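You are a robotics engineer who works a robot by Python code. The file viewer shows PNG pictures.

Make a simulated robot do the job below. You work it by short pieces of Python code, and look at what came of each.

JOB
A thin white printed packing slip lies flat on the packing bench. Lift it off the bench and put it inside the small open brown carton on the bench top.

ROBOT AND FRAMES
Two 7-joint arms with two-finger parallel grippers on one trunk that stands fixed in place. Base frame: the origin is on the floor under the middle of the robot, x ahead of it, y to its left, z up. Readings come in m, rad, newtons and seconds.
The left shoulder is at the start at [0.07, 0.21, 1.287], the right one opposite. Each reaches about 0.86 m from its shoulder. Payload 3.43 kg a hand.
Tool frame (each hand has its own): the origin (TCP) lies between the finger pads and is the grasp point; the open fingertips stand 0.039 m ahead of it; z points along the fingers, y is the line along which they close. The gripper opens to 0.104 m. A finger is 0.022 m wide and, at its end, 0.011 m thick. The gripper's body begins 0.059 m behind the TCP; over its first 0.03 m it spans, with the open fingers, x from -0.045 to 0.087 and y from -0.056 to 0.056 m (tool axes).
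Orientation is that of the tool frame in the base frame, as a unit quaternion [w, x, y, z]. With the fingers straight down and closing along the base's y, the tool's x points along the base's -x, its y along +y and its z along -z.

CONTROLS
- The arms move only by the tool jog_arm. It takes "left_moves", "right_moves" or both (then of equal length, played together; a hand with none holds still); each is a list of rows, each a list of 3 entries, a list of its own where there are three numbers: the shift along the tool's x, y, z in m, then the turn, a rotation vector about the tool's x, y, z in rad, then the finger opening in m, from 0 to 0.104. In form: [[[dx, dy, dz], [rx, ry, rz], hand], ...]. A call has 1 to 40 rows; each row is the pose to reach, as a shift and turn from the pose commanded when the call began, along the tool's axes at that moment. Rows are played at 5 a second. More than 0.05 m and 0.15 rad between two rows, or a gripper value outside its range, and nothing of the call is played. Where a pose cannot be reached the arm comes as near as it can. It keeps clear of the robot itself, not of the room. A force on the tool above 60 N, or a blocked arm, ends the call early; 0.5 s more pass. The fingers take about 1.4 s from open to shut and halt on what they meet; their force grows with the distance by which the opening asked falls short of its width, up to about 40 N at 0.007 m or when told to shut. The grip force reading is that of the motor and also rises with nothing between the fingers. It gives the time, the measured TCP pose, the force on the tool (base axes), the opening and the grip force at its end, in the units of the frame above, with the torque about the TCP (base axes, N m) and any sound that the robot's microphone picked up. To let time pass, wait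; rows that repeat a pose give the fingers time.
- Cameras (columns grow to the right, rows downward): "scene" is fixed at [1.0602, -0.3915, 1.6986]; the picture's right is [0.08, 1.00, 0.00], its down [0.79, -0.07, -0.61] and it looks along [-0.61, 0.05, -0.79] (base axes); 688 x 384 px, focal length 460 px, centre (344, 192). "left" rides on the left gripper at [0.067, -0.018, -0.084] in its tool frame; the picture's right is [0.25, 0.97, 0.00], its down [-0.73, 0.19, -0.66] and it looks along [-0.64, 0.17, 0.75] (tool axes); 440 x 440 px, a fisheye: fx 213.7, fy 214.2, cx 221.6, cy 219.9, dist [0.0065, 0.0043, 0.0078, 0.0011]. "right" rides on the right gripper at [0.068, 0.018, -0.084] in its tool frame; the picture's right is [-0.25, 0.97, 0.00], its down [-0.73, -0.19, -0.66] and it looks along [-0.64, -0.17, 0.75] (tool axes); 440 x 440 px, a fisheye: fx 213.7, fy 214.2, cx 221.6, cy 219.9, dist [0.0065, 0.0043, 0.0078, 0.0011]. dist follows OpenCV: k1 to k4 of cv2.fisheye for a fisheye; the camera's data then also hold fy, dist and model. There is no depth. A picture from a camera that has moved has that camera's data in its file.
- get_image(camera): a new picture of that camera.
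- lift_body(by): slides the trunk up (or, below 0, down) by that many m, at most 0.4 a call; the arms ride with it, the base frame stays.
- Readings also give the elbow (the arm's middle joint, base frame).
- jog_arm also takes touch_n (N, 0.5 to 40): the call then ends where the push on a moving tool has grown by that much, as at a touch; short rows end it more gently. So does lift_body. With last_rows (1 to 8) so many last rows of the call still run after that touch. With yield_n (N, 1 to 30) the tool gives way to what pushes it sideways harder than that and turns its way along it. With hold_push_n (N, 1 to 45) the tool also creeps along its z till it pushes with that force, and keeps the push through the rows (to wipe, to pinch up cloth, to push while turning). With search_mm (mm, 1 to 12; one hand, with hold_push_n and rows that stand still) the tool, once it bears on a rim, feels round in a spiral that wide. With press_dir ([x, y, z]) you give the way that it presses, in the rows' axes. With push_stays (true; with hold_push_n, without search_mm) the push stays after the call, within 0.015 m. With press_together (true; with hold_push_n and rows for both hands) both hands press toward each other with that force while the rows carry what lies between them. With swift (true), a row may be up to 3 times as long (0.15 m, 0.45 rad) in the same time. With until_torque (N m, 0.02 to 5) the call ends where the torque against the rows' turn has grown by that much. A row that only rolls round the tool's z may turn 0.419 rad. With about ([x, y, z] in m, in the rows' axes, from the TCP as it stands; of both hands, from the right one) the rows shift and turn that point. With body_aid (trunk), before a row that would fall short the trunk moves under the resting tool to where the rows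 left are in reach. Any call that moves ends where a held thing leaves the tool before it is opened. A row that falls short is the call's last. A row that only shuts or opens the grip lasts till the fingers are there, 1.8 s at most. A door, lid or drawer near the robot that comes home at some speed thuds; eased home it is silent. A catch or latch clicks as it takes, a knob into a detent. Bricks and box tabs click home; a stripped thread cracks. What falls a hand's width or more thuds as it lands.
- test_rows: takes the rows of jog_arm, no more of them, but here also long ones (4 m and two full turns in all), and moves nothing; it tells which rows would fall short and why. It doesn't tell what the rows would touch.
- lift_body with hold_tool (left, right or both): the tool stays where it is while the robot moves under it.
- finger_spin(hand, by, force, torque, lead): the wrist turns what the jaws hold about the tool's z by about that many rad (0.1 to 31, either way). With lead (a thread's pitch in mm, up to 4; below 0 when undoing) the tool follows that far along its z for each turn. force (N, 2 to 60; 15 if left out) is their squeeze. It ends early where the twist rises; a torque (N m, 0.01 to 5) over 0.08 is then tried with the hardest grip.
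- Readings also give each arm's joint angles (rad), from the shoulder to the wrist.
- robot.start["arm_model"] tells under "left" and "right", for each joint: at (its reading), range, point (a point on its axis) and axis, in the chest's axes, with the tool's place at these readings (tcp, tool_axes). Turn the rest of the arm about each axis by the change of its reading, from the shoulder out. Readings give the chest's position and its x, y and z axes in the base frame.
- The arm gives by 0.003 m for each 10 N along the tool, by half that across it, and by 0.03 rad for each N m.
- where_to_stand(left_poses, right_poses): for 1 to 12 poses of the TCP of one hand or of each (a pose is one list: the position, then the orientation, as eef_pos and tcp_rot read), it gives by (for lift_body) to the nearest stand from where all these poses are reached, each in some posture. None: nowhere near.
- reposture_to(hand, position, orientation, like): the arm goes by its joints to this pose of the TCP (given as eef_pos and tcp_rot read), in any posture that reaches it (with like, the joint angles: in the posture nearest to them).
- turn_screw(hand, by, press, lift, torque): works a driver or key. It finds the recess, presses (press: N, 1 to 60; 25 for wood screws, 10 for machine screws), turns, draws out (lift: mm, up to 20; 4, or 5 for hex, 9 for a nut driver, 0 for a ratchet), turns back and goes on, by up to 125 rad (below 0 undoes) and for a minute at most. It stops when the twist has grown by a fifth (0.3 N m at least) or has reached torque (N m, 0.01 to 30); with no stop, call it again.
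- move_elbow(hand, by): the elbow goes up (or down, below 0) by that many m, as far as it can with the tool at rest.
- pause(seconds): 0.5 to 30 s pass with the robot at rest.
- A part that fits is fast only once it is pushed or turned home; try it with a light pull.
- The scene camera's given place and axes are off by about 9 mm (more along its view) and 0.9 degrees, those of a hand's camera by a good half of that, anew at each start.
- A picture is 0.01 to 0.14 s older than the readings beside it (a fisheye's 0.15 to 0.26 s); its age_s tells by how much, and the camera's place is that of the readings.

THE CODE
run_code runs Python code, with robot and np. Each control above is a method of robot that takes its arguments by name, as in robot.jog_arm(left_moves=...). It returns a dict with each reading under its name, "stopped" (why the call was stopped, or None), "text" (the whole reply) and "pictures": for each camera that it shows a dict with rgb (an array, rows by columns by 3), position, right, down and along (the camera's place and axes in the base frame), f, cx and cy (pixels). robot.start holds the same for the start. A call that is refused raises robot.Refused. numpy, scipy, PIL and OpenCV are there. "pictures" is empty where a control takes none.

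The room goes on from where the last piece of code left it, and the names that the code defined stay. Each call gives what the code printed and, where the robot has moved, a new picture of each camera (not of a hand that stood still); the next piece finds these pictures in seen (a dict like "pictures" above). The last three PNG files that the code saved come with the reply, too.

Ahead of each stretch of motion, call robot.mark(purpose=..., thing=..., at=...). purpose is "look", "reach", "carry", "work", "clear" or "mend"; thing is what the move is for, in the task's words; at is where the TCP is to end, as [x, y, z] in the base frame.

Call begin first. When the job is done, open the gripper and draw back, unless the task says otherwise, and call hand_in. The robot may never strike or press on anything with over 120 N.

Request:
begin()

```text
The code runs in /workdir/runs/start0.
time: 0.0
left_eef_pos: [0.4897, -0.0178, 1.2483]
left_tcp_rot: [0.0, -0.001, 1.0, 0.002]
left_force: [-1.2, 1.1, 0.5]
left_moment: [-0.02, -0.02, 0.01]
left_grip_width: 0.104
left_grasp_force: 0.1
left_joint angles: [2.538, -0.08, -2.332, 1.566, -0.696, 0.963, -3.004]
left_elbow: [0.2892, 0.1596, 1.5653]
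right_eef_pos: [0.363, -0.3993, 1.2328]
right_tcp_rot: [-0.001, 0.0, 1.0, 0.001]
right_force: [-0.2, -1.0, -0.2]
right_moment: [0.01, 0.0, 0.02]
right_grip_width: 0.104
right_grasp_force: 0.0
right_joint angles: [-0.129, 2.286, 0.332, 2.082, -1.293, 0.675, 2.353]
right_elbow: [0.1311, -0.4731, 1.5213]
trunk travel left (down, up): [-0.782, 0.158]
chest position: [0.0041, -0.0026, 1.2856]
chest axes: [[1.0, 0.0002, -0.0031], [-0.0002, 1.0, 0.0019], [0.0031, -0.0019, 1.0]]
at 0 s; pictures: scene, right, left
```

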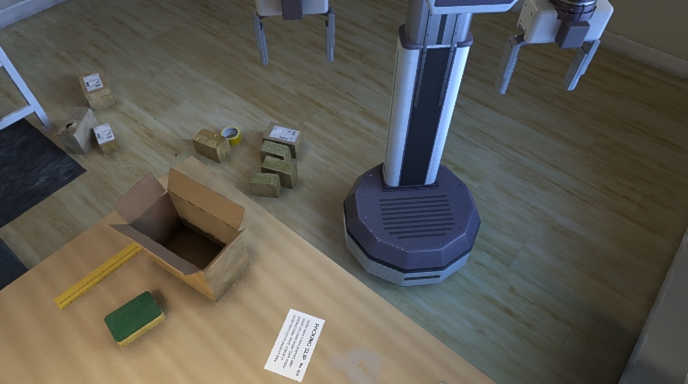

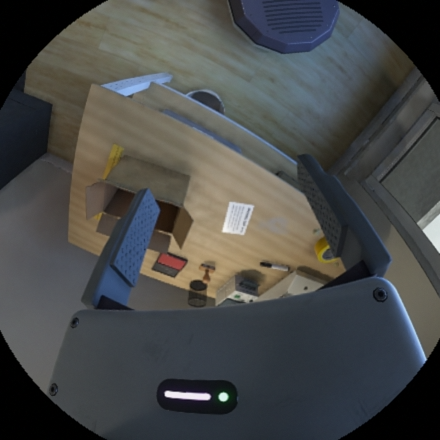

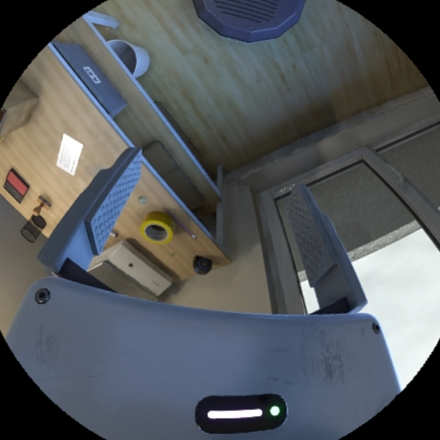

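```python
from PIL import Image
import cv2
S=robot.start
print(S.keys())
for k,p in S['pictures'].items():
    print(k,{a:b for a,b in p.items() if a!='rgb'})
    im=Image.fromarray(p['rgb'])
    im.resize((im.width*2+0,im.height*2),Image.LANCZOS).save(k+'0.png')
print(S['arm_model'])
```

```text
dict_keys(['stopped', 'text', 'time', 'left_eef_pos', 'left_tcp_rot', 'left_force', 'left_moment', 'left_grip_width', 'left_grasp_force', 'left_joint angles', 'left_elbow', 'right_eef_pos', 'right_tcp_rot', 'right_force', 'right_moment', 'right_grip_width', 'right_grasp_force', 'right_joint angles', 'right_elbow', 'trunk travel left (down, up)', 'chest position', 'chest axes', 'pictures', 'arm_model'])
scene {'position': array([ 1.0602, -0.3915,  1.6986]), 'right': array([0.0823, 0.9966, 0.    ]), 'down': array([ 0.7901, -0.0652, -0.6094]), 'along': array([-0.6074,  0.0501, -0.7928]), 'f': 459.6, 'cx': 344.0, 'cy': 192.0, 'age_s': 0.027}
right {'position': array([ 0.2974, -0.3831,  1.316 ]), 'right': array([2.515e-01, 9.679e-01, 5.000e-04]), 'down': array([ 0.7312, -0.1903,  0.6551]), 'along': array([ 0.6341, -0.1644, -0.7555]), 'f': 213.7, 'cx': 221.6, 'cy': 219.9, 'fy': 214.2, 'dist': array([0.0065, 0.0043, 0.0078, 0.0011]), 'model': 'fisheye', 'age_s': 0.187}
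left {'position': array([ 0.4228, -0.0345,  1.3321]), 'right': array([-0.2539,  0.9672,  0.0018]), 'down': array([0.7301, 0.1904, 0.6563]), 'along': array([ 0.6344,  0.1679, -0.7544]), 'f': 213.7, 'cx': 221.6, 'cy': 219.9, 'fy': 214.2, 'dist': array([0.0065, 0.0043, 0.0078, 0.0011]), 'model': 'fisheye', 'age_s': 0.189}
{'left': {'at': [2.53753, -0.08098, -2.33141, 1.56608, -0.69674, 0.96342, -3.00389], 'range': [[-1.15192, 2.96706], [-0.40143, 2.56563], [-2.56563, 2.56563], [0.03491, 2.51327], [-1.46608, 1.46608], [-2.00713, 2.00713], [-3.00197, 3.00197]], 'point': [[0.066, 0.1413, 0.0002], [0.066, 0.212, 0.0], [0.1261, 0.2036, 0.0876], [0.2824, 0.1619, 0.2788], [0.4195, -0.0017, 0.2072], [0.4813, -0.0104, 0.1643], [0.4816, -0.0106, 0.1093]], 'axis': [[0.0, -1.0, 0.0019], [-0.8248, 0.0011, 0.5655], [-0.5636, 0.0793, -0.8222], [0.629, 0.6864, -0.3649], [-0.5611, 0.076, -0.8242], [0.1371, 0.9906, -0.0021], [-0.0051, 0.0028, 1.0]], 'slides': [False, False, False, False, False, False, False], 'tcp': [0.4823, -0.011, -0.0352], 'tool_axes': [[-1.0, -0.0001, -0.0051], [-0.0001, 1.0, -0.0028], [0.0051, -0.0028, -1.0]]}, 'right': {'at': [-0.12968, 2.28708, 0.33109, 2.08218, -1.29277, 0.67544, 2.35235], 'range': [[-1.15192, 2.96706], [-0.40143, 2.56563], [-2.56563, 2.56563], [0.03491, 2.51327], [-1.46608, 1.46608], [-2.00713, 2.00713], [-3.00197, 3.00197]], 'point': [[0.066, -0.1363, 0.0007], [0.066, -0.207, 0.0008], [0.0749, -0.2873, 0.0704], [0.1248, -0.468, 0.2364], [0.3209, -0.3609, 0.2082], [0.3546, -0.3947, 0.1494], [0.3548, -0.3948, 0.0944]], 'axis': [[0.0, -1.0, 0.0019], [-0.992, 0.0002, 0.1262], [0.0829, -0.753, 0.6527], [-0.2325, 0.6223, 0.7475], [0.5466, -0.5521, 0.6297], [0.7098, 0.7044, 0.0016], [0.0051, -0.0029, -1.0]], 'slides': [False, False, False, False, False, False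, False], 'tcp': [0.3556, -0.3953, -0.0501], 'tool_axes': [[-1.0, -0.0001, -0.0051], [-0.0001, 1.0, -0.0029], [0.0051, -0.0029, -1.0]]}}
at 0 s; pictures: scene0.png, right0.png, left0.png
```

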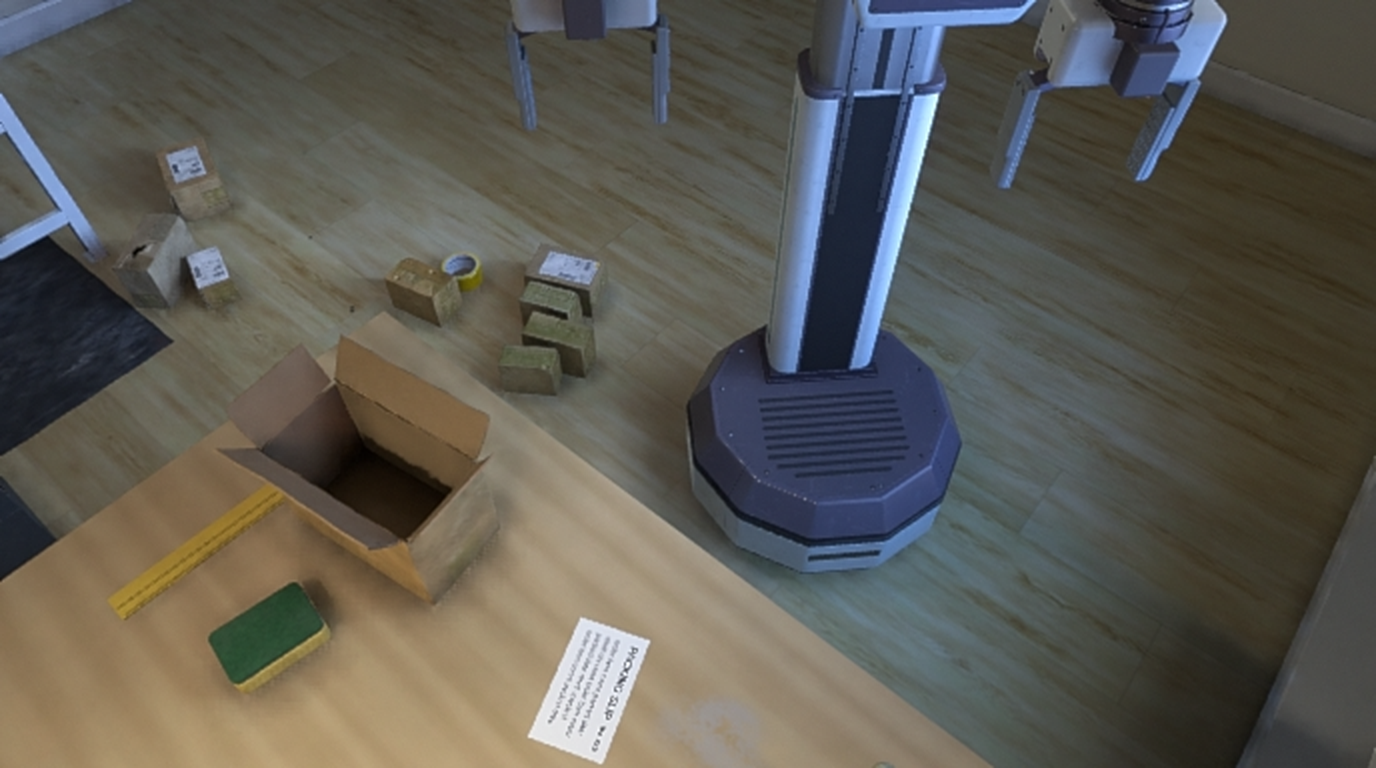

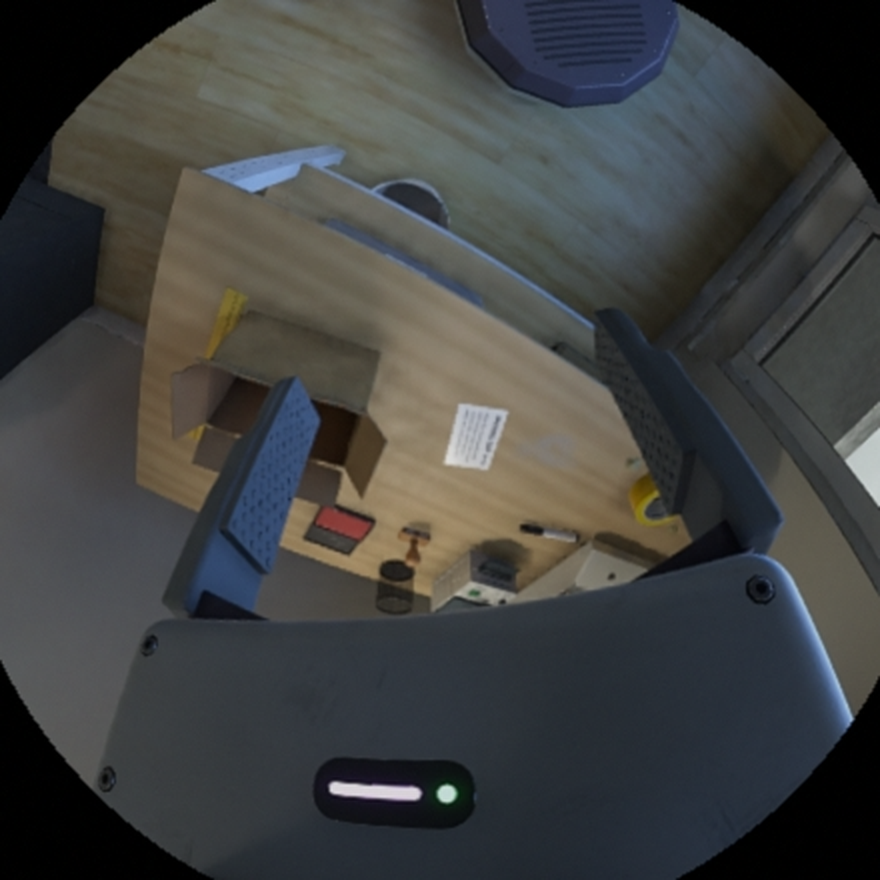

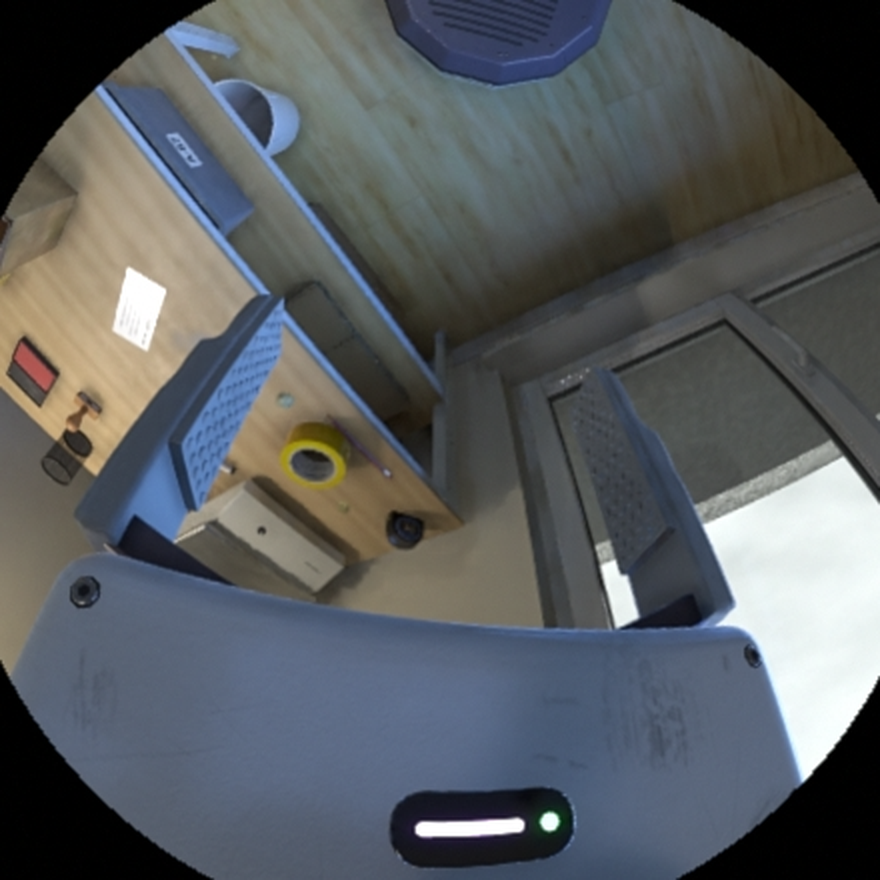

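```python
P0=S['pictures']
def ray(p,u,v):
    if p.get('model')=='fisheye':
        K=np.array([[p['f'],0,p['cx']],[0,p['fy'],p['cy']],[0,0,1]])
        x=(u-p['cx'])/p['f'];y=(v-p['cy'])/p['fy']
        td=np.hypot(x,y);t=td;k=p['dist']
        for i in range(20):
            t=td/(1+k[0]*t**2+k[1]*t**4+k[2]*t**6+k[3]*t**8)
        d=np.array([np.sin(t)*x/td,np.sin(t)*y/td,np.cos(t)])
    else:
        d=np.array([(u-p['cx'])/p['f'],(v-p['cy'])/p['f'],1])
    w=d[0]*np.array(p['right'])+d[1]*np.array(p['down'])+d[2]*np.array(p['along'])
    return np.array(p['position']),w/np.linalg.norm(w)
def proj(p,X):
    d=np.array(X)-p['position'];c=np.array([d@p['right'],d@p['down'],d@p['along']])
    if p.get('model')=='fisheye':
        r=np.hypot(c[0],c[1]);t=np.arctan2(r,c[2]);k=p['dist']
        td=t*(1+k[0]*t**2+k[1]*t**4+k[2]*t**6+k[3]*t**8)
        return np.array([p['cx']+p['f']*td*c[0]/r,p['cy']+p['fy']*td*c[1]/r])
    return np.array([p['cx']+p['f']*c[0]/c[2],p['cy']+p['f']*c[1]/c[2]])
def tri(rs):
    A=np.zeros((3,3));b=np.zeros(3)
    for o,d in rs:
        M=np.eye(3)-np.outer(d,d);A+=M;b+=M@o
    X=np.linalg.solve(A,b)
    return X,[round(float(np.linalg.norm(np.cross(X-o,d))),4) for o,d in rs]
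def onz(p,u,v,z):
    o,d=ray(p,u,v);return o+d*(z-o[2])/d[2]
np.set_printoptions(precision=4,suppress=True)
h=lambda t:((t[0]+.5)/2-.5,(t[1]+.5)/2-.5)
sc=[(581,617),(650,641),(602,764),(528,736)]
rc=[(459,404),(508,410),(488,470),(444,463)]
lc=[(128,267),(166,290),(147,350),(113,330)]
for a,b,c in zip(sc,rc,lc):
    print(tri([ray(P0['scene'],*h(a)),ray(P0['right'],*h(b)),ray(P0['left'],*h(c))]),tri([ray(P0['right'],*h(b)),ray(P0['left'],*h(c))]))
print('corner',tri([ray(P0['scene'],*h((385,311))),ray(P0['right'],*h((184,168)))]))
def crop(p,box,s,name):
    im=Image.fromarray(p['rgb']).crop(box);im.resize((im.width*s,im.height*s),Image.BICUBIC).save(name)
crop(P0['scene'],(90,140,370,384),5,'a.png')
crop(P0['right'],(60,70,320,300),5,'b.png')
crop(P0['left'],(0,20,240,290),4,'c.png')
```

```text
(array([ 0.6651, -0.4615,  0.7964]), [0.0092, 0.0069, 0.0046]) (array([ 0.6626, -0.454 ,  0.8017]), [0.0027, 0.0027])
(array([ 0.6957, -0.3917,  0.7956]), [0.0092, 0.0068, 0.0041]) (array([ 0.6929, -0.3849,  0.8011]), [0.0022, 0.0022])
(array([ 0.8121, -0.4442,  0.7957]), [0.0085, 0.007, 0.0056]) (array([ 0.808 , -0.4373,  0.8009]), [0.0041, 0.0041])
(array([ 0.7814, -0.5139,  0.7942]), [0.0091, 0.0058, 0.0045]) (array([ 0.7801, -0.5075,  0.7965]), [0.0019, 0.0019])
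corner (array([ 0.2142, -0.715 ,  0.7873]), [0.0117, 0.0117])
at 0 s; pictures: a.png, b.png, c.png
```

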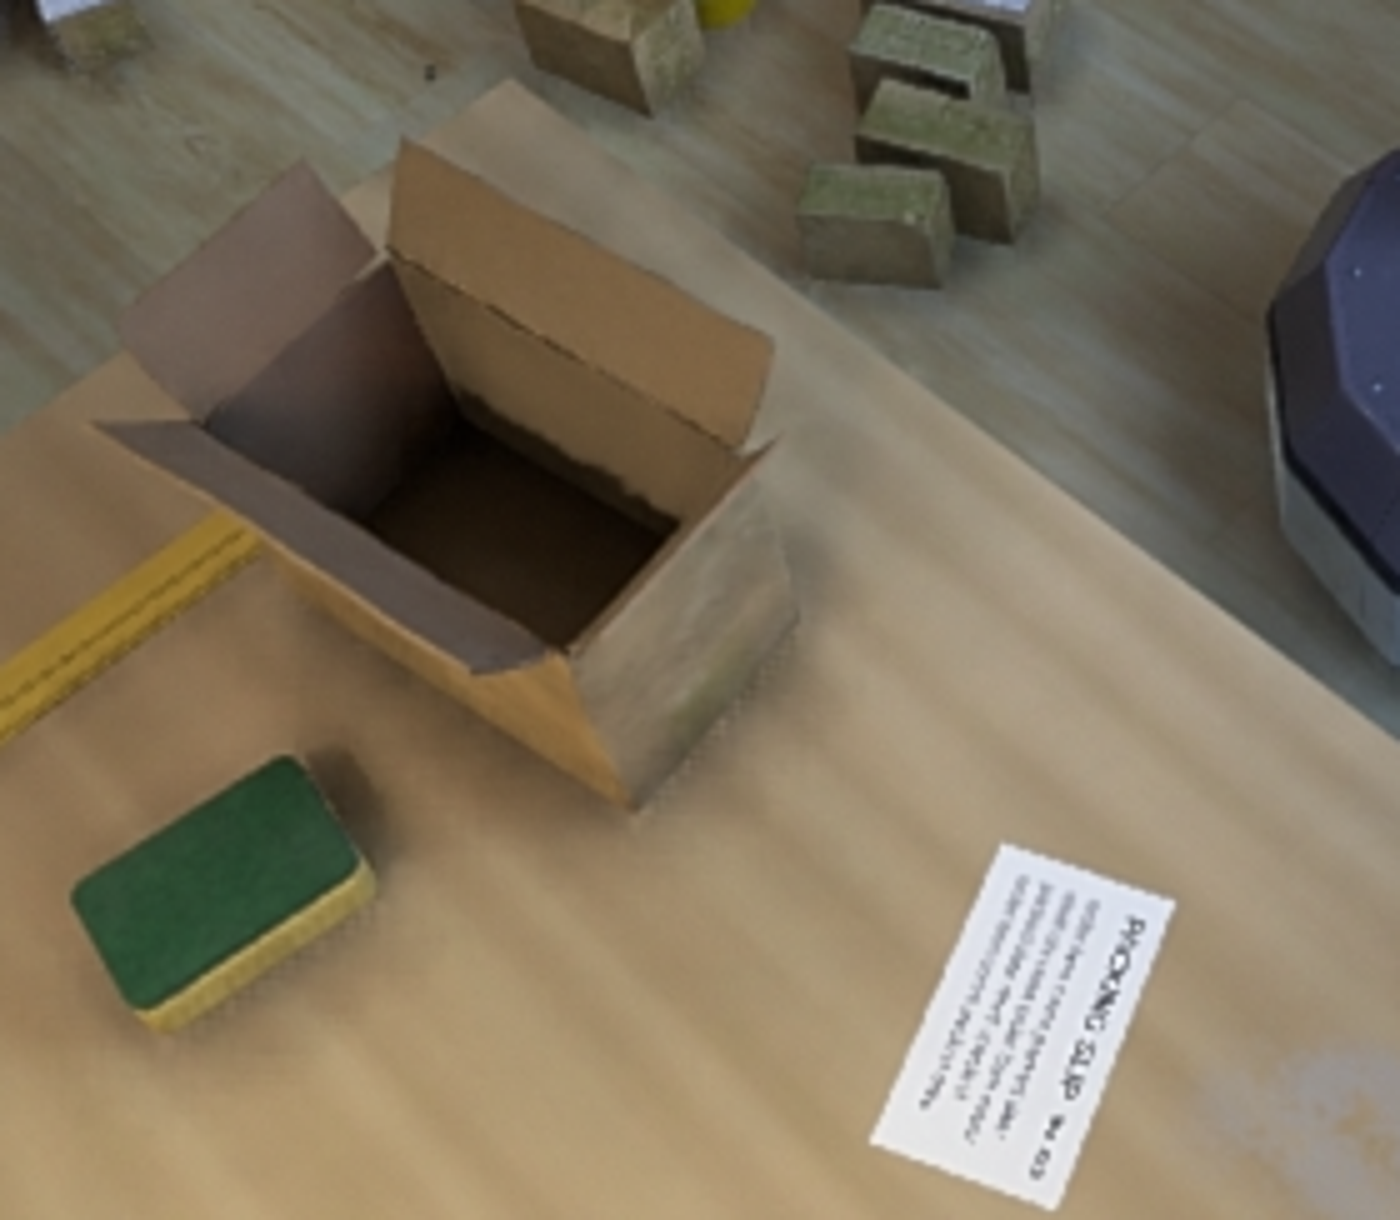

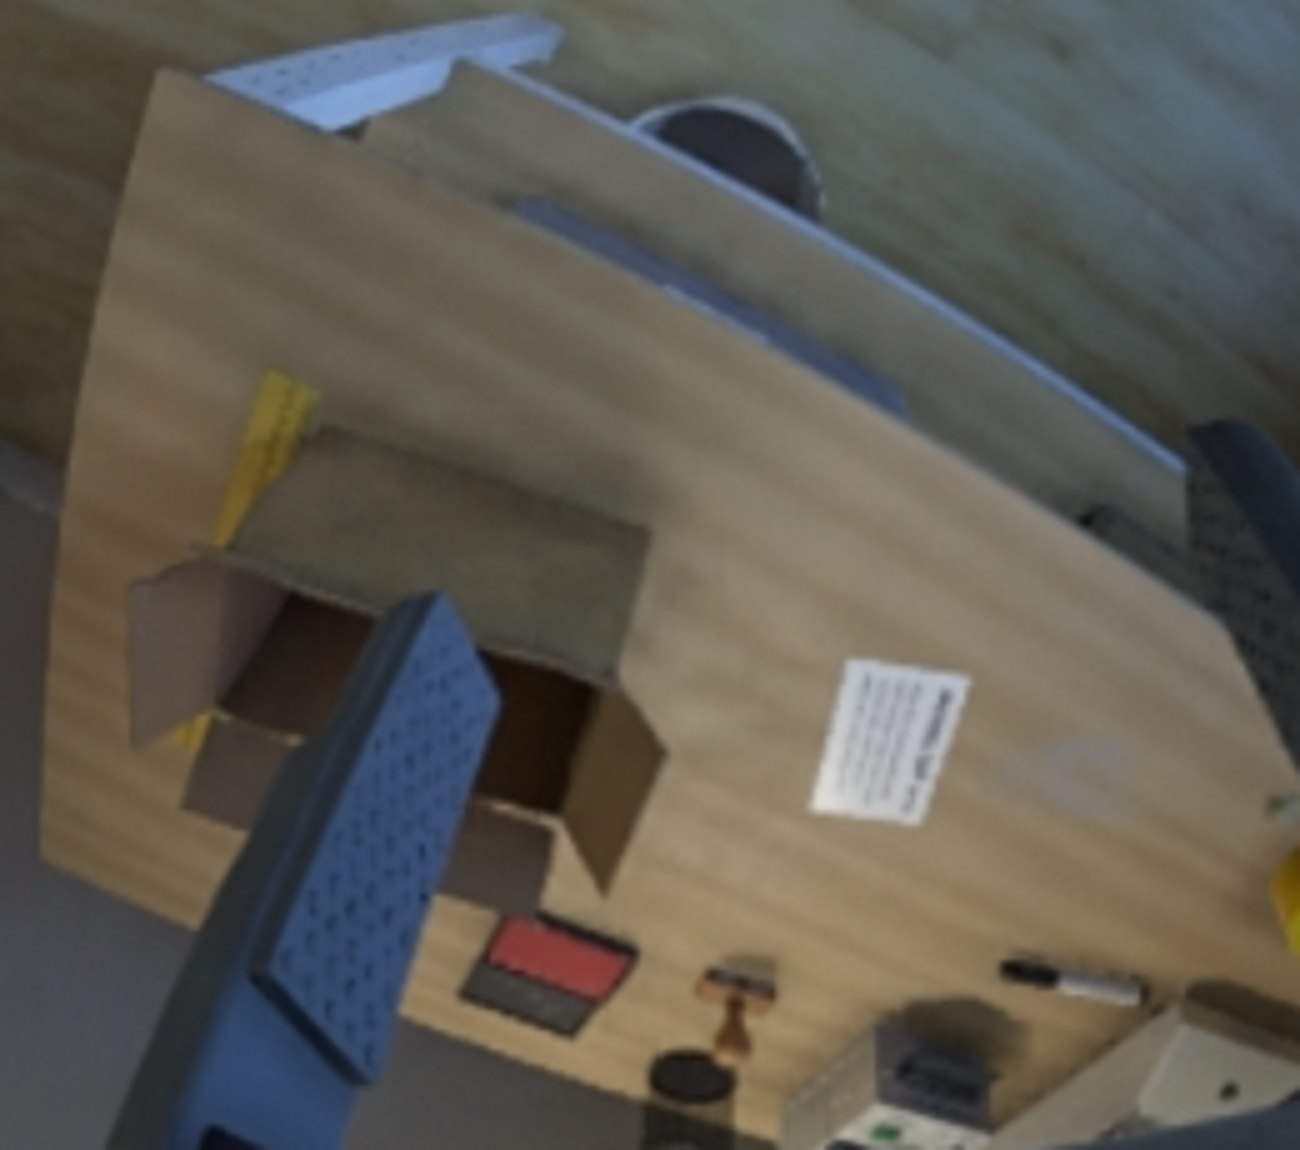

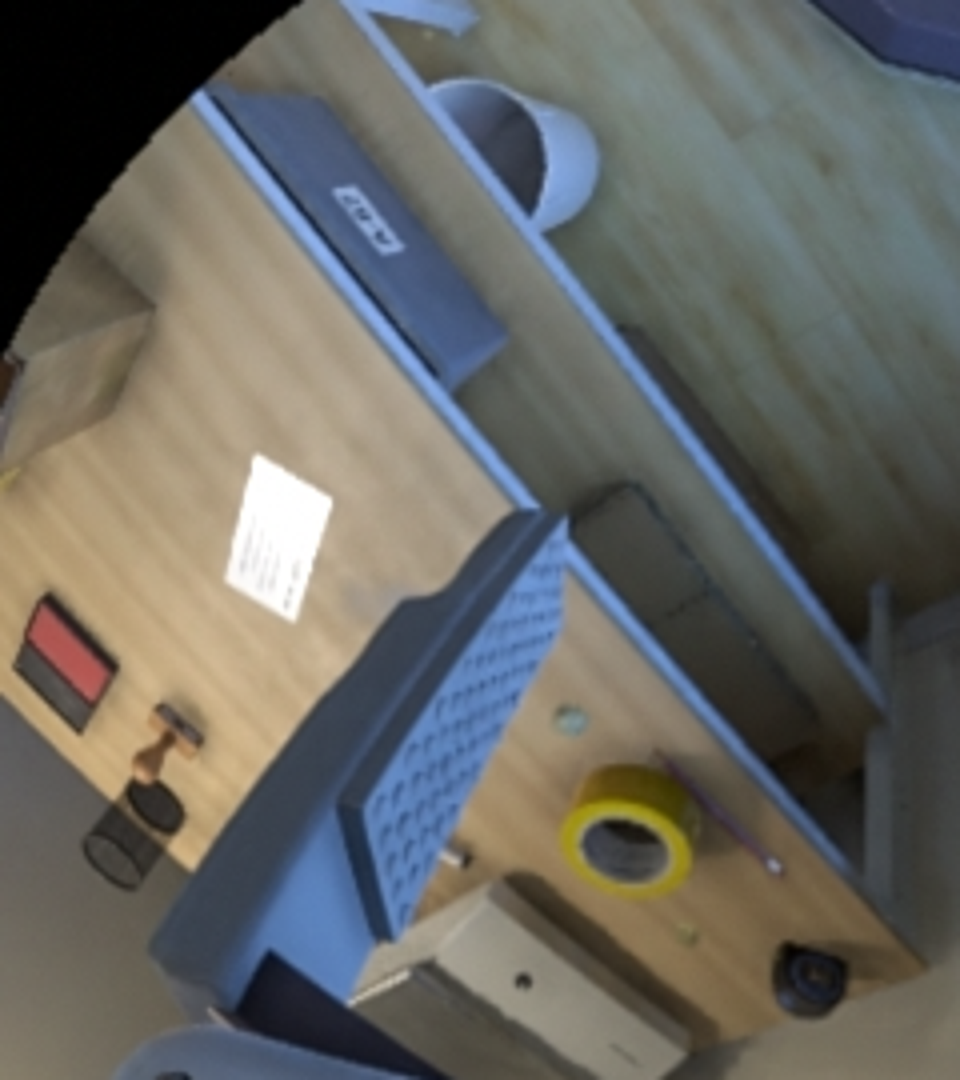

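```python
def cp(box,s): return lambda u,v:(box[0]+(u+.5)/s-.5,box[1]+(v+.5)/s-.5)
a=cp((90,140),5);b=cp((60,70),5);c=cp((0,20),4)
Z=0.798
for nm,f,pts in [('scene',a,[(512,80),(800,295),(1100,520),(1398,742)]),('right',b,[(160,68),(330,132),(510,210),(905,422),(1080,520),(1215,615)]),('left',c,[(192,100),(350,300),(510,505),(570,560),(740,770),(925,968)])]:
    E=np.array([onz(P0[nm],*f(*q),Z) for q in pts]);print(nm);print(E)
    d=E[-1]-E[0];print(np.degrees(np.arctan2(d[1],d[0])))
print('carton')
for nm,qa,qb in [('rim near-left',(742,452),(615,680)),('rim far-left',(568,655),(560,815)),('rim far-right',(203,425),(218,708)),('rim near-right',(388,252),(228,553)),('bottom near-left',(798,615),(650,530)),
  ('flapR near',(303,160),(130,585)),('flapR far',(118,325),(135,748)),('flapL near',(778,440),(667,752)),('flapfar R',(93,425),(183,805)),('flapfar L',(472,672),(540,912)),('flapnear R',(405,138),(192,545))]:
    print(nm,tri([ray(P0['scene'],*a(*qa)),ray(P0['right'],*b(*qb))]))
print(onz(P0['scene'],*a(635,810),Z),onz(P0['scene'],*a(798,615),Z),onz(P0['right'],*b(650,530),Z),onz(P0['right'],*b(325,425),Z))
for nm,pts in [('scene',sc),('right',rc),('left',lc)]:
    print(nm,np.array([onz(P0[nm],*h(q),Z) for q in pts]))
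crop(P0['scene'],(240,0,630,110),3,'a.png')
```

```text
scene
[[ 0.2169 -0.7233  0.798 ]
 [ 0.3715 -0.5663  0.798 ]
 [ 0.5113 -0.4248  0.798 ]
 [ 0.6316 -0.3023  0.798 ]]
45.43030575425169
right
[[ 0.2181 -0.6951  0.798 ]
 [ 0.2896 -0.6213  0.798 ]
 [ 0.3612 -0.5492  0.798 ]
 [ 0.5255 -0.391   0.798 ]
 [ 0.6051 -0.3073  0.798 ]
 [ 0.6882 -0.2305  0.798 ]]
44.659510869035124
left
[[ 0.4038 -0.5056  0.798 ]
 [ 0.541  -0.3668  0.798 ]
 [ 0.676  -0.2373  0.798 ]
 [ 0.711  -0.1897  0.798 ]
 [ 0.87   -0.0401  0.798 ]
 [ 1.0788  0.1775  0.798 ]]
45.34310691293947
carton
rim near-left (array([ 0.5547, -0.5503,  0.9344]), [0.0089, 0.0089])
rim far-left (array([ 0.6349, -0.613 ,  0.9265]), [0.0076, 0.0076])
rim far-right (array([ 0.5201, -0.7697,  0.9245]), [0.0085, 0.0085])
rim near-right (array([ 0.4397, -0.7069,  0.9275]), [0.0094, 0.0094])
bottom near-left (array([ 0.5523, -0.55  ,  0.7996]), [0.0093, 0.0093])
flapR near (array([ 0.4219, -0.7324,  0.9683]), [0.0091, 0.0091])
flapR far (array([ 0.5022, -0.79  ,  0.9704]), [0.0077, 0.0077])
flapL near (array([ 0.5738, -0.5286,  0.9696]), [0.0097, 0.0097])
flapfar R (array([ 0.5459, -0.7914,  0.9663]), [0.0076, 0.0076])
flapfar L (array([ 0.6626, -0.6317,  0.9674]), [0.0097, 0.0097])
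flapnear R (array([ 0.415 , -0.6898,  0.9694]), [0.0108, 0.0108])
[ 0.6361 -0.6235  0.798 ] [ 0.5491 -0.5596  0.798 ] [ 0.553  -0.5409  0.798 ] [ 0.4352 -0.6945  0.798 ]
scene [[ 0.6634 -0.4704  0.798 ]
 [ 0.6951 -0.4007  0.798 ]
 [ 0.811  -0.4524  0.798 ]
 [ 0.7796 -0.5222  0.798 ]]
right [[ 0.6684 -0.4556  0.798 ]
 [ 0.6978 -0.3856  0.798 ]
 [ 0.8165 -0.4392  0.798 ]
 [ 0.7811 -0.508   0.798 ]]
left [[ 0.6615 -0.4547  0.798 ]
 [ 0.6921 -0.3854  0.798 ]
 [ 0.8053 -0.4362  0.798 ]
 [ 0.7769 -0.5045  0.798 ]]
at 0 s; pictures: a.png
```

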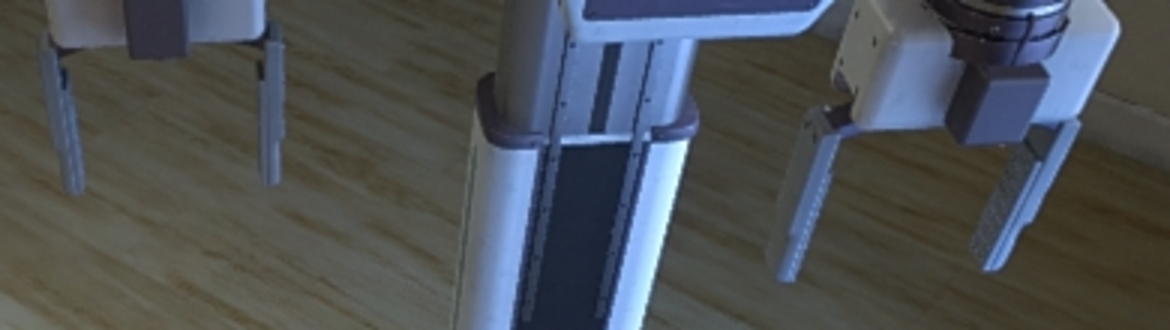

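```python
from scipy.spatial.transform import Rotation as Rot, Slerp
from scipy.optimize import least_squares
def q2R(q): return Rot.from_quat([q[1],q[2],q[3],q[0]]).as_matrix()
def R2q(R):
    q=Rot.from_matrix(R).as_quat();return [float(q[3]),float(q[0]),float(q[1]),float(q[2])]
for hd,obs in [('right',[(73,192),(270,184)]),('left',[(783,279),(988,269)])]:
    R=q2R(S[hd+'_tcp_rot']);p=np.array(S[hd+'_eef_pos'])
    for s,o in zip((-1,1),obs):
        print(hd,proj(P0['scene'],p+R@[0,s*0.0575,0.039]),cp((240,0),3)(*o))
AM=S['arm_model']['right']
q0=np.array(AM['at']);lo,hi=np.array(AM['range']).T
def fk(q,cz=1.2856):
    R=np.eye(3);t=np.zeros(3);pts=[]
    for i in range(7):
        pt=np.array(AM['point'][i]);ax=np.array(AM['axis'][i]);ax=ax/np.linalg.norm(ax)
        pts.append(R@pt+t)
        Ri=Rot.from_rotvec(ax*(q[i]-q0[i])).as_matrix()
        t=t+R@(pt-Ri@pt);R=R@Ri
    C=np.array([0.0041,-0.0026,cz])
    return R@np.array(AM['tcp'])+t+C,R@np.array(AM['tool_axes']).T,np.array(pts)+C
def ik(p,R,qi,cz,w=0.01):
    def f(q):
        pp,RR,_=fk(q,cz)
        return np.r_[pp-p,0.3*Rot.from_matrix(RR@R.T).as_rotvec(),w*(q-qi)]
    r=least_squares(f,np.clip(qi,lo+.021,hi-.021),bounds=(lo+.02,hi-.02))
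    return r.x,np.linalg.norm(r.fun[:6])
Rz=lambda d:Rot.from_euler('z',d,degrees=True).as_matrix()
Ry=lambda d:Rot.from_euler('y',d,degrees=True).as_matrix()
Rx=lambda d:Rot.from_euler('x',d,degrees=True).as_matrix()
Rd=np.diag([-1.,1,-1])
def ori(yaw,tilt,roll=0): return Rz(yaw)@Ry(-tilt)@Rd@Rz(roll)
print(ori(-24,35),ori(-24,90,90))
def path(poses,cz,q=q0,n=12):
    p,R,_=fk(q,cz)
    for nm,p2,R2 in poses:
        sl=Slerp([0,1],Rot.from_matrix([R,R2]));em=0
        for t in np.linspace(0,1,n)[1:]:
            q,e=ik(p+(p2-p)*t,sl(t).as_matrix(),q,cz);em=max(em,e)
        print('  ',nm,q.round(2),round(e,4),round(em,4),'elbow',fk(q,cz)[2][3].round(2))
        p,R=p2,R2
    return q
cen=np.array([0.737,-0.446,Z]);nin=np.array([.7071,-.7071,0])
cen2=cen-nin*0.174
LA=np.array([.591,.807,0]);WA=np.array([.807,-.591,0]);CC=np.array([.537,-.652,Z])
def cart(sg,lean,skew):
    L=np.array([0,0,-1.])*np.cos(np.radians(lean))-LA*np.sin(np.radians(lean))
    s=np.radians(skew);z=L*np.cos(s)+WA*np.sin(s);x=sg*(L*np.sin(s)-WA*np.cos(s))
    return np.c_[x,np.cross(z,x),z]
for cz in (1.19,1.09):
  for roll in (90,-90):
    print(cz,roll)
    R1=ori(-24,35);tip=np.array([0.011,0,0.039]);R2=ori(-30,90,roll);R3=cart(1,25,22)
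    g=cen2-nin*0.03-R2[:,2]*0.039
    path([('press',cen-R1@tip,R1),('drag',cen2-R1@tip,R1),('pre',g-R2[:,2]*0.06,R2),('grasp',g,R2),('up',g+[0,0,.25],ori(-30,50,roll*.5)),('over',CC+[0,0,0.28]+LA*.04-R3[:,2]*.039,R3),('in',CC+[0,0,0.13]+LA*.03-R3[:,2]*.039,R3)],cz)
```

```text
right [275.4505  58.1499] (264.0, 63.66666666666667)
right [339.6733  54.8046] (329.6666666666667, 61.0)
left [508.3499  86.0616] (500.6666666666667, 92.66666666666667)
left [576.8148  81.9979] (569.0, 89.33333333333333)
[[-0.7483  0.4067  0.524 ]
 [ 0.3332  0.9135 -0.2333]
 [-0.5736  0.     -0.8192]] [[ 0.4067  0.      0.9135]
 [ 0.9135  0.     -0.4067]
 [-0.      1.     -0.    ]]
1.19 90
   press [-1.13  2.55  0.21  1.44 -0.25 -0.11  2.87] 0.0971 0.0971 elbow [ 0.35 -0.4   1.29]
   drag [-1.13  2.55  0.36  1.83 -0.43 -0.43  2.98] 0.0575 0.0903 elbow [ 0.35 -0.4   1.29]
   pre [-1.13  2.45 -0.    2.36  1.22 -1.39  2.98] 0.2576 0.2576 elbow [ 0.33 -0.44  1.28]
   grasp [-1.13  2.39  0.    2.28  1.18 -1.32  2.98] 0.249 0.2565 elbow [ 0.32 -0.45  1.27]
   up [-1.13  2.51  0.45  2.45  1.45 -1.99  1.95] 0.0718 0.2177 elbow [ 0.35 -0.41  1.29]
   over [-1.13  1.81  0.69  2.1   1.45 -1.99 -0.03] 0.2033 0.2033 elbow [ 0.17 -0.55  1.21]
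   in [-1.13  1.84  0.42  2.21  1.45 -1.99  0.24] 0.2092 0.2092 elbow [ 0.18 -0.55  1.21]
1.19 -90
   press [-1.13  2.55  0.21  1.44 -0.25 -0.11  2.87] 0.0971 0.0971 elbow [ 0.35 -0.4   1.29]
   drag [-1.13  2.55  0.36  1.83 -0.43 -0.43  2.98] 0.0575 0.0903 elbow [ 0.35 -0.4   1.29]
   pre [-1.13  2.55  0.15  2.32  0.03 -1.55  1.16] 0.2119 0.2119 elbow [ 0.35 -0.4   1.29]
   grasp [-1.13  2.55  0.15  2.2   0.01 -1.45  1.18] 0.2017 0.2107 elbow [ 0.35 -0.4   1.29]
   up [-1.13  2.51  0.45  2.45  1.45 -1.99  0.37] 0.0718 0.178 elbow [ 0.35 -0.41  1.29]
   over [-1.13  1.81  0.69  2.1   1.45 -1.99 -0.03] 0.2033 0.2033 elbow [ 0.17 -0.55  1.21]
   in [-1.13  1.84  0.42  2.21  1.45 -1.99  0.24] 0.2092 0.2092 elbow [ 0.18 -0.55  1.21]
1.09 90
   press [-1.13  2.55  0.4   1.28 -0.46  0.01  2.78] 0.0351 0.0351 elbow [ 0.35 -0.4   1.19]
   drag [-1.13  2.46  0.74  1.8  -0.87 -0.37  2.98] 0.018 0.0276 elbow [ 0.34 -0.42  1.19]
   pre [-1.13  2.55  0.13  2.34  1.26 -1.61  2.98] 0.1855 0.1855 elbow [ 0.35 -0.41  1.19]
   grasp [-1.13  2.55  0.08  2.26  1.3  -1.55  2.98] 0.1709 0.1837 elbow [ 0.35 -0.41  1.19]
   up [-1.13  2.34  0.71  2.43  1.45 -1.99  1.65] 0.083 0.1392 elbow [ 0.32 -0.45  1.18]
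   over [-1.13  1.83  0.9   1.97  1.45 -1.99 -0.26] 0.2209 0.2209 elbow [ 0.18 -0.55  1.12]
   in [-1.13  1.81  0.6   2.14  1.45 -1.99  0.06] 0.1981 0.2178 elbow [ 0.17 -0.55  1.11]
1.09 -90
   press [-1.13  2.55  0.4   1.28 -0.46  0.01  2.78] 0.0351 0.0351 elbow [ 0.35 -0.4   1.19]
   drag [-1.13  2.46  0.74  1.8  -0.87 -0.37  2.98] 0.018 0.0276 elbow [ 0.34 -0.42  1.19]
   pre [-1.13  2.55  0.23  2.38  0.11 -1.74  1.02] 0.1403 0.1403 elbow [ 0.35 -0.4   1.19]
   grasp [-1.13  2.55  0.21  2.24  0.1  -1.63  1.04] 0.1278 0.1389 elbow [ 0.35 -0.4   1.19]
   up [-1.13  2.34  0.71  2.43  1.45 -1.99  0.08] 0.0829 0.107 elbow [ 0.32 -0.45  1.18]
   over [-1.13  1.83  0.9   1.97  1.45 -1.99 -0.26] 0.2209 0.2209 elbow [ 0.18 -0.55  1.12]
   in [-1.13  1.81  0.6   2.14  1.45 -1.99  0.06] 0.1981 0.2178 elbow [ 0.17 -0.55  1.11]
at 0 s; pictures: none, as the robot has not moved
```

```python
for cz in (0.99,0.93,0.886):
  for roll in (90,-90):
    print(cz,roll)
    R1=ori(-24,35);R2=ori(-30,90,roll);R3=cart(1,25,22)
    g=cen2-nin*0.03-R2[:,2]*0.039
    path([('press',cen-R1@tip,R1),('drag',cen2-R1@tip,R1),('pre',g-R2[:,2]*0.06,R2),('grasp',g,R2),('up',g+[0,0,.25],ori(-30,50,roll*.5)),('over',CC+[0,0,0.28]+LA*.04-R3[:,2]*.039,R3),('in',CC+[0,0,0.13]+LA*.03-R3[:,2]*.039,R3)],cz)
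rng=np.random.default_rng(0)
def allik(p,R,cz,n=14):
    out=[]
    for i in range(n):
        q,e=ik(p,R,rng.uniform(lo,hi),cz,w=0.0005)
        out.append((round(e,3),q.round(2),fk(q,cz)[2][3].round(2)))
    out.sort(key=lambda x:x[0]);return out[:4]
for cz in (1.19,0.99):
  for nm,p,R in [('grasp',g,ori(-30,90,-90)),('in',CC+[0,0,0.13]+LA*.03-R3[:,2]*.039,R3)]:
    print(cz,nm)
    for o in allik(p,R,cz):print('   ',*o)
```

```text
0.99 90
   press [-1.13  2.55  0.73  1.06 -0.83  0.11  2.54] 0.0017 0.0017 elbow [ 0.36 -0.39  1.1 ]
   drag [-1.13  2.38  1.17  1.8  -1.31 -0.31  2.98] 0.0042 0.0042 elbow [ 0.33 -0.43  1.1 ]
   pre [-1.13  2.55  0.38  2.32  1.1  -1.83  2.98] 0.1257 0.1257 elbow [ 0.35 -0.4   1.09]
   grasp [-1.13  2.55  0.26  2.21  1.2  -1.7   2.98] 0.1016 0.1233 elbow [ 0.35 -0.4   1.09]
   up [-1.13  2.26  0.94  2.37  1.45 -1.99  1.41] 0.1248 0.1248 elbow [ 0.3  -0.47  1.08]
   over [-1.13  2.55  2.55  0.31 -0.25 -1.88  0.08] 0.0312 0.2423 elbow [ 0.33 -0.39  1.14]
   in [-1.13  2.49  2.16  0.05 -1.45 -1.22  1.27] 0.0371 0.0371 elbow [ 0.33 -0.4   1.13]
0.99 -90
   press [-1.13  2.55  0.73  1.06 -0.83  0.11  2.54] 0.0017 0.0017 elbow [ 0.36 -0.39  1.1 ]
   drag [-1.13  2.38  1.17  1.8  -1.31 -0.31  2.98] 0.0042 0.0042 elbow [ 0.33 -0.43  1.1 ]
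   pre [-1.13  2.55  0.35  2.43  0.2  -1.94  0.83] 0.0739 0.1411 elbow [ 0.35 -0.4   1.09]
   grasp [-1.13  2.55  0.32  2.27  0.25 -1.81  0.79] 0.0593 0.0722 elbow [ 0.35 -0.4   1.09]
   up [-1.13  2.26  0.94  2.37  1.45 -1.99 -0.16] 0.1247 0.1247 elbow [ 0.3  -0.47  1.08]
   over [-1.13  2.55  2.55  0.31 -0.25 -1.88  0.08] 0.0312 0.2313 elbow [ 0.33 -0.39  1.14]
   in [-1.13  2.49  2.16  0.05 -1.45 -1.22  1.27] 0.0371 0.0371 elbow [ 0.33 -0.4   1.13]
0.93 90
   press [-1.1   2.55  0.9   0.95 -1.02  0.12  2.39] 0.0021 0.0021 elbow [ 0.35 -0.39  1.06]
   drag [-0.98  2.42  1.13  1.78 -1.35 -0.18  2.98] 0.0009 0.0009 elbow [ 0.31 -0.42  1.08]
   pre [-1.13  2.55  0.57  2.33  0.95 -1.99  2.98] 0.0963 0.0963 elbow [ 0.35 -0.4   1.04]
   grasp [-1.13  2.55  0.42  2.19  1.09 -1.81  2.98] 0.0692 0.094 elbow [ 0.35 -0.4   1.03]
   up [-1.13  2.25  1.08  2.31  1.45 -1.99  1.29] 0.1526 0.1526 elbow [ 0.3  -0.47  1.02]
   over [-1.13  2.55  2.53  0.48 -0.1  -1.99 -0.07] 0.0033 0.2528 elbow [ 0.33 -0.39  1.08]
   in [-1.11  2.51  2.51  0.05 -1.45 -1.61  1.24] 0.0078 0.0326 elbow [ 0.32 -0.41  1.09]
0.93 -90
   press [-1.1   2.55  0.9   0.95 -1.02  0.12  2.39] 0.0021 0.0021 elbow [ 0.35 -0.39  1.06]
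   drag [-0.98  2.42  1.13  1.78 -1.35 -0.18  2.98] 0.0009 0.0009 elbow [ 0.31 -0.42  1.08]
   pre [-1.05  2.55  0.67  2.27 -1.45 -1.33  2.21] 0.1425 0.1425 elbow [ 0.35 -0.39  1.06]
   grasp [-1.13  2.55  0.43  2.28  0.36 -1.91  0.6 ] 0.0216 0.0387 elbow [ 0.35 -0.4   1.03]
   up [-1.13  2.25  1.08  2.31  1.45 -1.99 -0.29] 0.1525 0.1525 elbow [ 0.3  -0.47  1.02]
   over [-1.13  2.55  2.53  0.48 -0.1  -1.99 -0.07] 0.0033 0.2267 elbow [ 0.33 -0.39  1.08]
   in [-1.11  2.51  2.51  0.05 -1.45 -1.61  1.24] 0.0078 0.0326 elbow [ 0.32 -0.41  1.09]
0.886 90
   press [-1.1   2.55  1.13  0.83 -1.19  0.04  2.23] 0.006 0.006 elbow [ 0.35 -0.39  1.02]
   drag [-0.93  2.43  1.21  1.72 -1.45 -0.12  2.93] 0.0001 0.0002 elbow [ 0.31 -0.42  1.05]
   pre [-1.13  2.42  0.74  2.39  0.75 -1.99  2.98] 0.0779 0.093 elbow [ 0.33 -0.43  0.99]
   grasp [-1.09  2.55  0.49  2.21  1.02 -1.88  2.98] 0.0519 0.0755 elbow [ 0.35 -0.4   1.  ]
   up [-1.13  2.26  1.18  2.24  1.45 -1.99  1.18] 0.1723 0.1723 elbow [ 0.3  -0.47  0.98]
   over [-1.07  2.55  2.49  0.48 -0.09 -1.99 -0.11] 0.025 0.253 elbow [ 0.32 -0.39  1.06]
   in [-1.04  2.52  2.55  0.05 -1.34 -1.69  1.11] 0.0056 0.0308 elbow [ 0.32 -0.4   1.06]
0.886 -90
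   press [-1.1   2.55  1.13  0.83 -1.19  0.04  2.23] 0.006 0.006 elbow [ 0.35 -0.39  1.02]
   drag [-0.93  2.43  1.21  1.72 -1.45 -0.12  2.93] 0.0001 0.0002 elbow [ 0.31 -0.42  1.05]
   pre [-0.86  2.55  0.65  2.36 -1.45 -1.19  2.2 ] 0.1359 0.1359 elbow [ 0.32 -0.39  1.07]
   grasp [-1.01  2.55  0.72  2.16 -1.45 -1.27  2.12] 0.0983 0.1326 elbow [ 0.34 -0.39  1.03]
   up [-0.42  2.55  1.04  1.77 -1.45  0.04  2.23] 0.0393 0.0921 elbow [ 0.21 -0.39  1.16]
   over [-0.47  2.55  0.45  0.86 -1.45  0.23  1.89] 0.1157 0.1157 elbow [ 0.23 -0.4   1.14]
   in [-0.67  2.55  0.41  0.86 -1.45  0.29  2.01] 0.0369 0.1081 elbow [ 0.28 -0.4   1.11]
1.19 grasp
    0.0 [ 0.02 -0.36  0.32  1.58  0.18  0.15 -1.9 ] [ 0.11 -0.09  0.86]
    0.0 [ 0.03 -0.38  0.35  1.58  0.15  0.16 -1.92] [ 0.11 -0.09  0.86]
    0.0 [ 0.03 -0.38  0.35  1.58  0.15  0.16 -1.92] [ 0.11 -0.09  0.86]
    0.0 [ 1.25  0.38 -2.53  1.58 -0.08 -1.9   1.18] [ 0.38 -0.33  1.06]
1.19 in
    0.0 [ 0.76  0.73 -0.25  1.28  0.62 -1.86 -0.3 ] [ 0.28 -0.44  1.02]
    0.0 [ 1.97  0.78 -2.55  1.12 -1.17 -0.02  2.43] [ 0.32 -0.45  1.27]
    0.0 [ 1.95  0.19  2.37  1.32  0.16  0.39 -2.9 ] [ 0.4 -0.3  1.3]
    0.0 [ 0.89  0.59  0.36  1.09 -1.26 -1.92  1.05] [ 0.31 -0.42  1.03]
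0.99 grasp
    0.002 [ 1.68  0.63 -2.42  2.14 -0.04 -1.99  0.82] [ 0.37 -0.4   1.  ]
    0.002 [ 1.69  0.63 -2.44  2.14 -0.02 -1.99  0.82] [ 0.37 -0.4   1.  ]
    0.002 [ 1.68  0.63 -2.43  2.14 -0.03 -1.99  0.82] [ 0.37 -0.4   1.  ]
    0.002 [ 1.69  0.62 -2.45  2.14 -0.01 -1.99  0.82] [ 0.37 -0.4   1.01]
0.99 in
    0.0 [-0.83  2.55  0.38  0.91 -1.36  0.32  2.17] [ 0.31 -0.4   1.17]
    0.0 [ 2.36  0.22  2.51  1.24 -0.19  0.75  2.98] [ 0.33 -0.3   1.22]
    0.0 [-0.83  2.55  0.38  0.91 -1.36  0.32  2.17] [ 0.31 -0.4   1.17]
    0.0 [-0.83  2.54  0.38  0.91 -1.36  0.32  2.17] [ 0.31 -0.4   1.17]
at 0 s; pictures: none, as the robot has not moved
```

```python
for cz in (1.17,1.13):
    print(cz)
    R1=ori(-22,35);R1b=ori(-43,35);R2=ori(-28,90,-90);R3=cart(1,25,17)
    g=cen2-nin*0.035-R2[:,2]*0.039
    pA=cen-R1@tip+[0,0,0.10]+np.array([-.02,.008,0])
    qa,e=ik(pA,R1,np.array([.8,.35,0,1,0,-1.3,0]),cz,w=.001);print(qa,e)
    path([('press',cen-R1@tip,R1),('drag',cen2-R1b@tip,R1b),('pre',g-R2[:,2]*0.05,R2),('grasp',g,R2),('up',g+[0.03,-0.05,.27],ori(-35,75,-70)),('over',CC+[0,0,0.28]+LA*.02-R3[:,2]*.039,R3),('in',CC+[0,0,0.14]-LA*.01-R3[:,2]*.039,R3)],cz,q=qa)
    for t in np.linspace(0,1,9):
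        p,R,pts=fk(q0+(qa-q0)*t);print(p.round(3),R[:,2].round(2),pts[3].round(2))
print(robot.where_to_stand(right_poses=[list(cen-R1@tip)+R2q(R1),list(g)+R2q(R2),list(CC+[0,0,0.14]-LA*.01-R3[:,2]*.039)+R2q(R3)])['text'])
```

```text
1.17
[ 0.8315  0.2667  0.178   1.2743  0.0495 -1.5311  0.0314] 2.6729636641772526e-06
   press [ 0.8   0.25  0.2   0.99  0.04 -1.22  0.03] 0.0 0.0 elbow [ 0.34 -0.3   0.95]
   drag [ 0.56  0.44 -0.57  1.66  0.52 -1.73  0.67] 0.0001 0.0001 elbow [ 0.27 -0.35  0.91]
   pre [ 1.28  0.39 -2.55  1.76 -0.11 -1.99  1.2 ] 0.0226 0.0226 elbow [ 0.38 -0.33  1.05]
   grasp [ 1.3   0.4  -2.55  1.67 -0.14 -1.93  1.23] 0.0 0.0193 elbow [ 0.39 -0.33  1.06]
   up [ 1.46  0.96 -1.74  2.17  0.48 -1.82  0.11] 0.0004 0.0004 elbow [ 0.3  -0.48  1.14]
   over [ 1.25  0.74 -0.22  0.99 -0.   -1.99 -0.03] 0.0293 0.0369 elbow [ 0.33 -0.44  1.12]
   in [ 0.8   0.73  0.03  1.24  0.04 -1.91  0.  ] 0.0 0.0269 elbow [ 0.28 -0.45  1.01]
[ 0.36  -0.398  1.236] [ 0.01 -0.   -1.  ] [ 0.13 -0.47  1.52]
[ 0.445 -0.425  1.252] [ 0.45  0.13 -0.88] [ 0.1  -0.52  1.45]
[ 0.515 -0.47   1.291] [ 0.79  0.15 -0.59] [ 0.09 -0.55  1.37]
[ 0.56  -0.535  1.323] [ 0.96  0.02 -0.27] [ 0.1  -0.56  1.29]
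[ 0.585 -0.605  1.321] [ 0.97 -0.23 -0.07] [ 0.13 -0.55  1.21]
[ 0.606 -0.652  1.273] [ 0.88 -0.46 -0.08] [ 0.18 -0.52  1.14]
[ 0.635 -0.647  1.191] [ 0.77 -0.57 -0.28] [ 0.23 -0.46  1.1 ]
[ 0.673 -0.572  1.107] [ 0.66 -0.48 -0.57] [ 0.29 -0.39  1.08]
[ 0.705 -0.433  1.052] [ 0.53 -0.21 -0.82] [ 0.34 -0.31  1.08]
1.13
[ 0.8937  0.281   0.1593  1.2957  0.0565 -1.6141  0.025 ] 2.817970058942271e-06
   press [ 0.83  0.26  0.19  1.07  0.05 -1.32  0.02] 0.0 0.0 elbow [ 0.34 -0.31  0.92]
   drag [ 0.6   0.45 -0.52  1.73  0.41 -1.83  0.72] 0.0001 0.0001 elbow [ 0.28 -0.35  0.88]
   pre [ 1.39  0.44 -2.55  1.9  -0.1  -1.99  1.14] 0.0307 0.0307 elbow [ 0.39 -0.35  1.05]
   grasp [ 1.4   0.45 -2.55  1.81 -0.11 -1.96  1.16] 0.0 0.0274 elbow [ 0.39 -0.35  1.05]
   up [ 1.52  0.95 -1.72  2.18  0.63 -1.87 -0.1 ] 0.0004 0.0004 elbow [ 0.3  -0.48  1.12]
   over [ 1.42  0.73 -0.32  0.85 -0.01 -1.99 -0.05] 0.0329 0.0473 elbow [ 0.34 -0.44  1.12]
   in [ 0.88  0.75  0.01  1.24  0.02 -1.98 -0.01] 0.0 0.0321 elbow [ 0.29 -0.45  0.99]
[ 0.36  -0.398  1.236] [ 0.01 -0.   -1.  ] [ 0.13 -0.47  1.52]
[ 0.446 -0.426  1.255] [ 0.46  0.12 -0.88] [ 0.1  -0.52  1.45]
[ 0.516 -0.472  1.297] [ 0.8   0.13 -0.58] [ 0.09 -0.55  1.37]
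[ 0.559 -0.538  1.334] [ 0.97 -0.01 -0.24] [ 0.1  -0.56  1.29]
[ 0.582 -0.608  1.336] [ 0.96 -0.26 -0.04] [ 0.13 -0.55  1.21]
[ 0.602 -0.655  1.292] [ 0.87 -0.5  -0.06] [ 0.18 -0.52  1.15]
[ 0.632 -0.648  1.216] [ 0.75 -0.6  -0.28] [ 0.24 -0.46  1.11]
[ 0.672 -0.572  1.138] [ 0.65 -0.49 -0.57] [ 0.3  -0.39  1.09]
[ 0.705 -0.433  1.092] [ 0.53 -0.21 -0.82] [ 0.35 -0.31  1.1 ]
by: -0.2
at 0 s; pictures: scene
```

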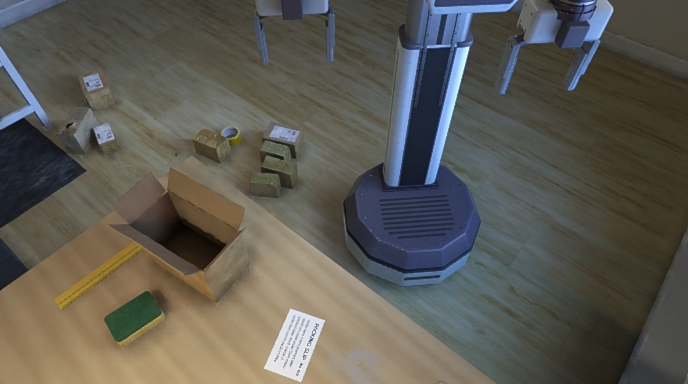

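```python
R1=ori(-22,38)
pA=np.array([0.675,-0.415,1.08])
qa,e=ik(pA,R1,np.array([.8,.4,0,1.2,0.1,-1.5,0]),1.2856,w=.001);print(qa,e)
robot.mark(purpose='reach',thing='packing slip',at=[float(v) for v in cen-R1@tip])
try:
    r=robot.reposture_to(hand='right',position=pA.tolist(),orientation=R2q(R1),like=qa.tolist());print(r['text'])
except robot.Refused as ex: print('refused',ex)
```

```text
[ 0.7576  0.2631  0.1395  1.5124  0.1472 -1.6467 -0.0104] 2.456918938285283e-06
time: 5.1
left_eef_pos: [0.4896, -0.0181, 1.2479]
left_tcp_rot: [0.0, -0.001, 1.0, 0.002]
left_force: [-0.4, 0.0, 0.4]
left_moment: [-0.01, -0.04, 0.0]
left_grip_width: 0.104
left_grasp_force: 0.0
left_joint angles: [2.539, -0.082, -2.328, 1.569, -0.698, 0.963, -3.0]
left_elbow: [0.288, 0.1581, 1.5647]
right_eef_pos: [0.6744, -0.4151, 1.0805]
right_tcp_rot: [0.321, 0.181, 0.928, -0.063]
right_force: [0.2, 0.1, 0.8]
right_moment: [0.02, 0.05, 0.03]
right_grip_width: 0.104
right_grasp_force: 0.1
right_joint angles: [0.752, 0.264, 0.143, 1.541, 0.134, -1.66, 0.0]
right_elbow: [0.3244, -0.3056, 1.0568]
trunk travel left (down, up): [-0.782, 0.158]
chest position: [0.0045, -0.0028, 1.2864]
chest axes: [[1.0, 0.0, -0.0041], [0.0, 1.0, 0.0015], [0.0041, -0.0015, 1.0]]
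at 5 s; pictures: scene, right
```

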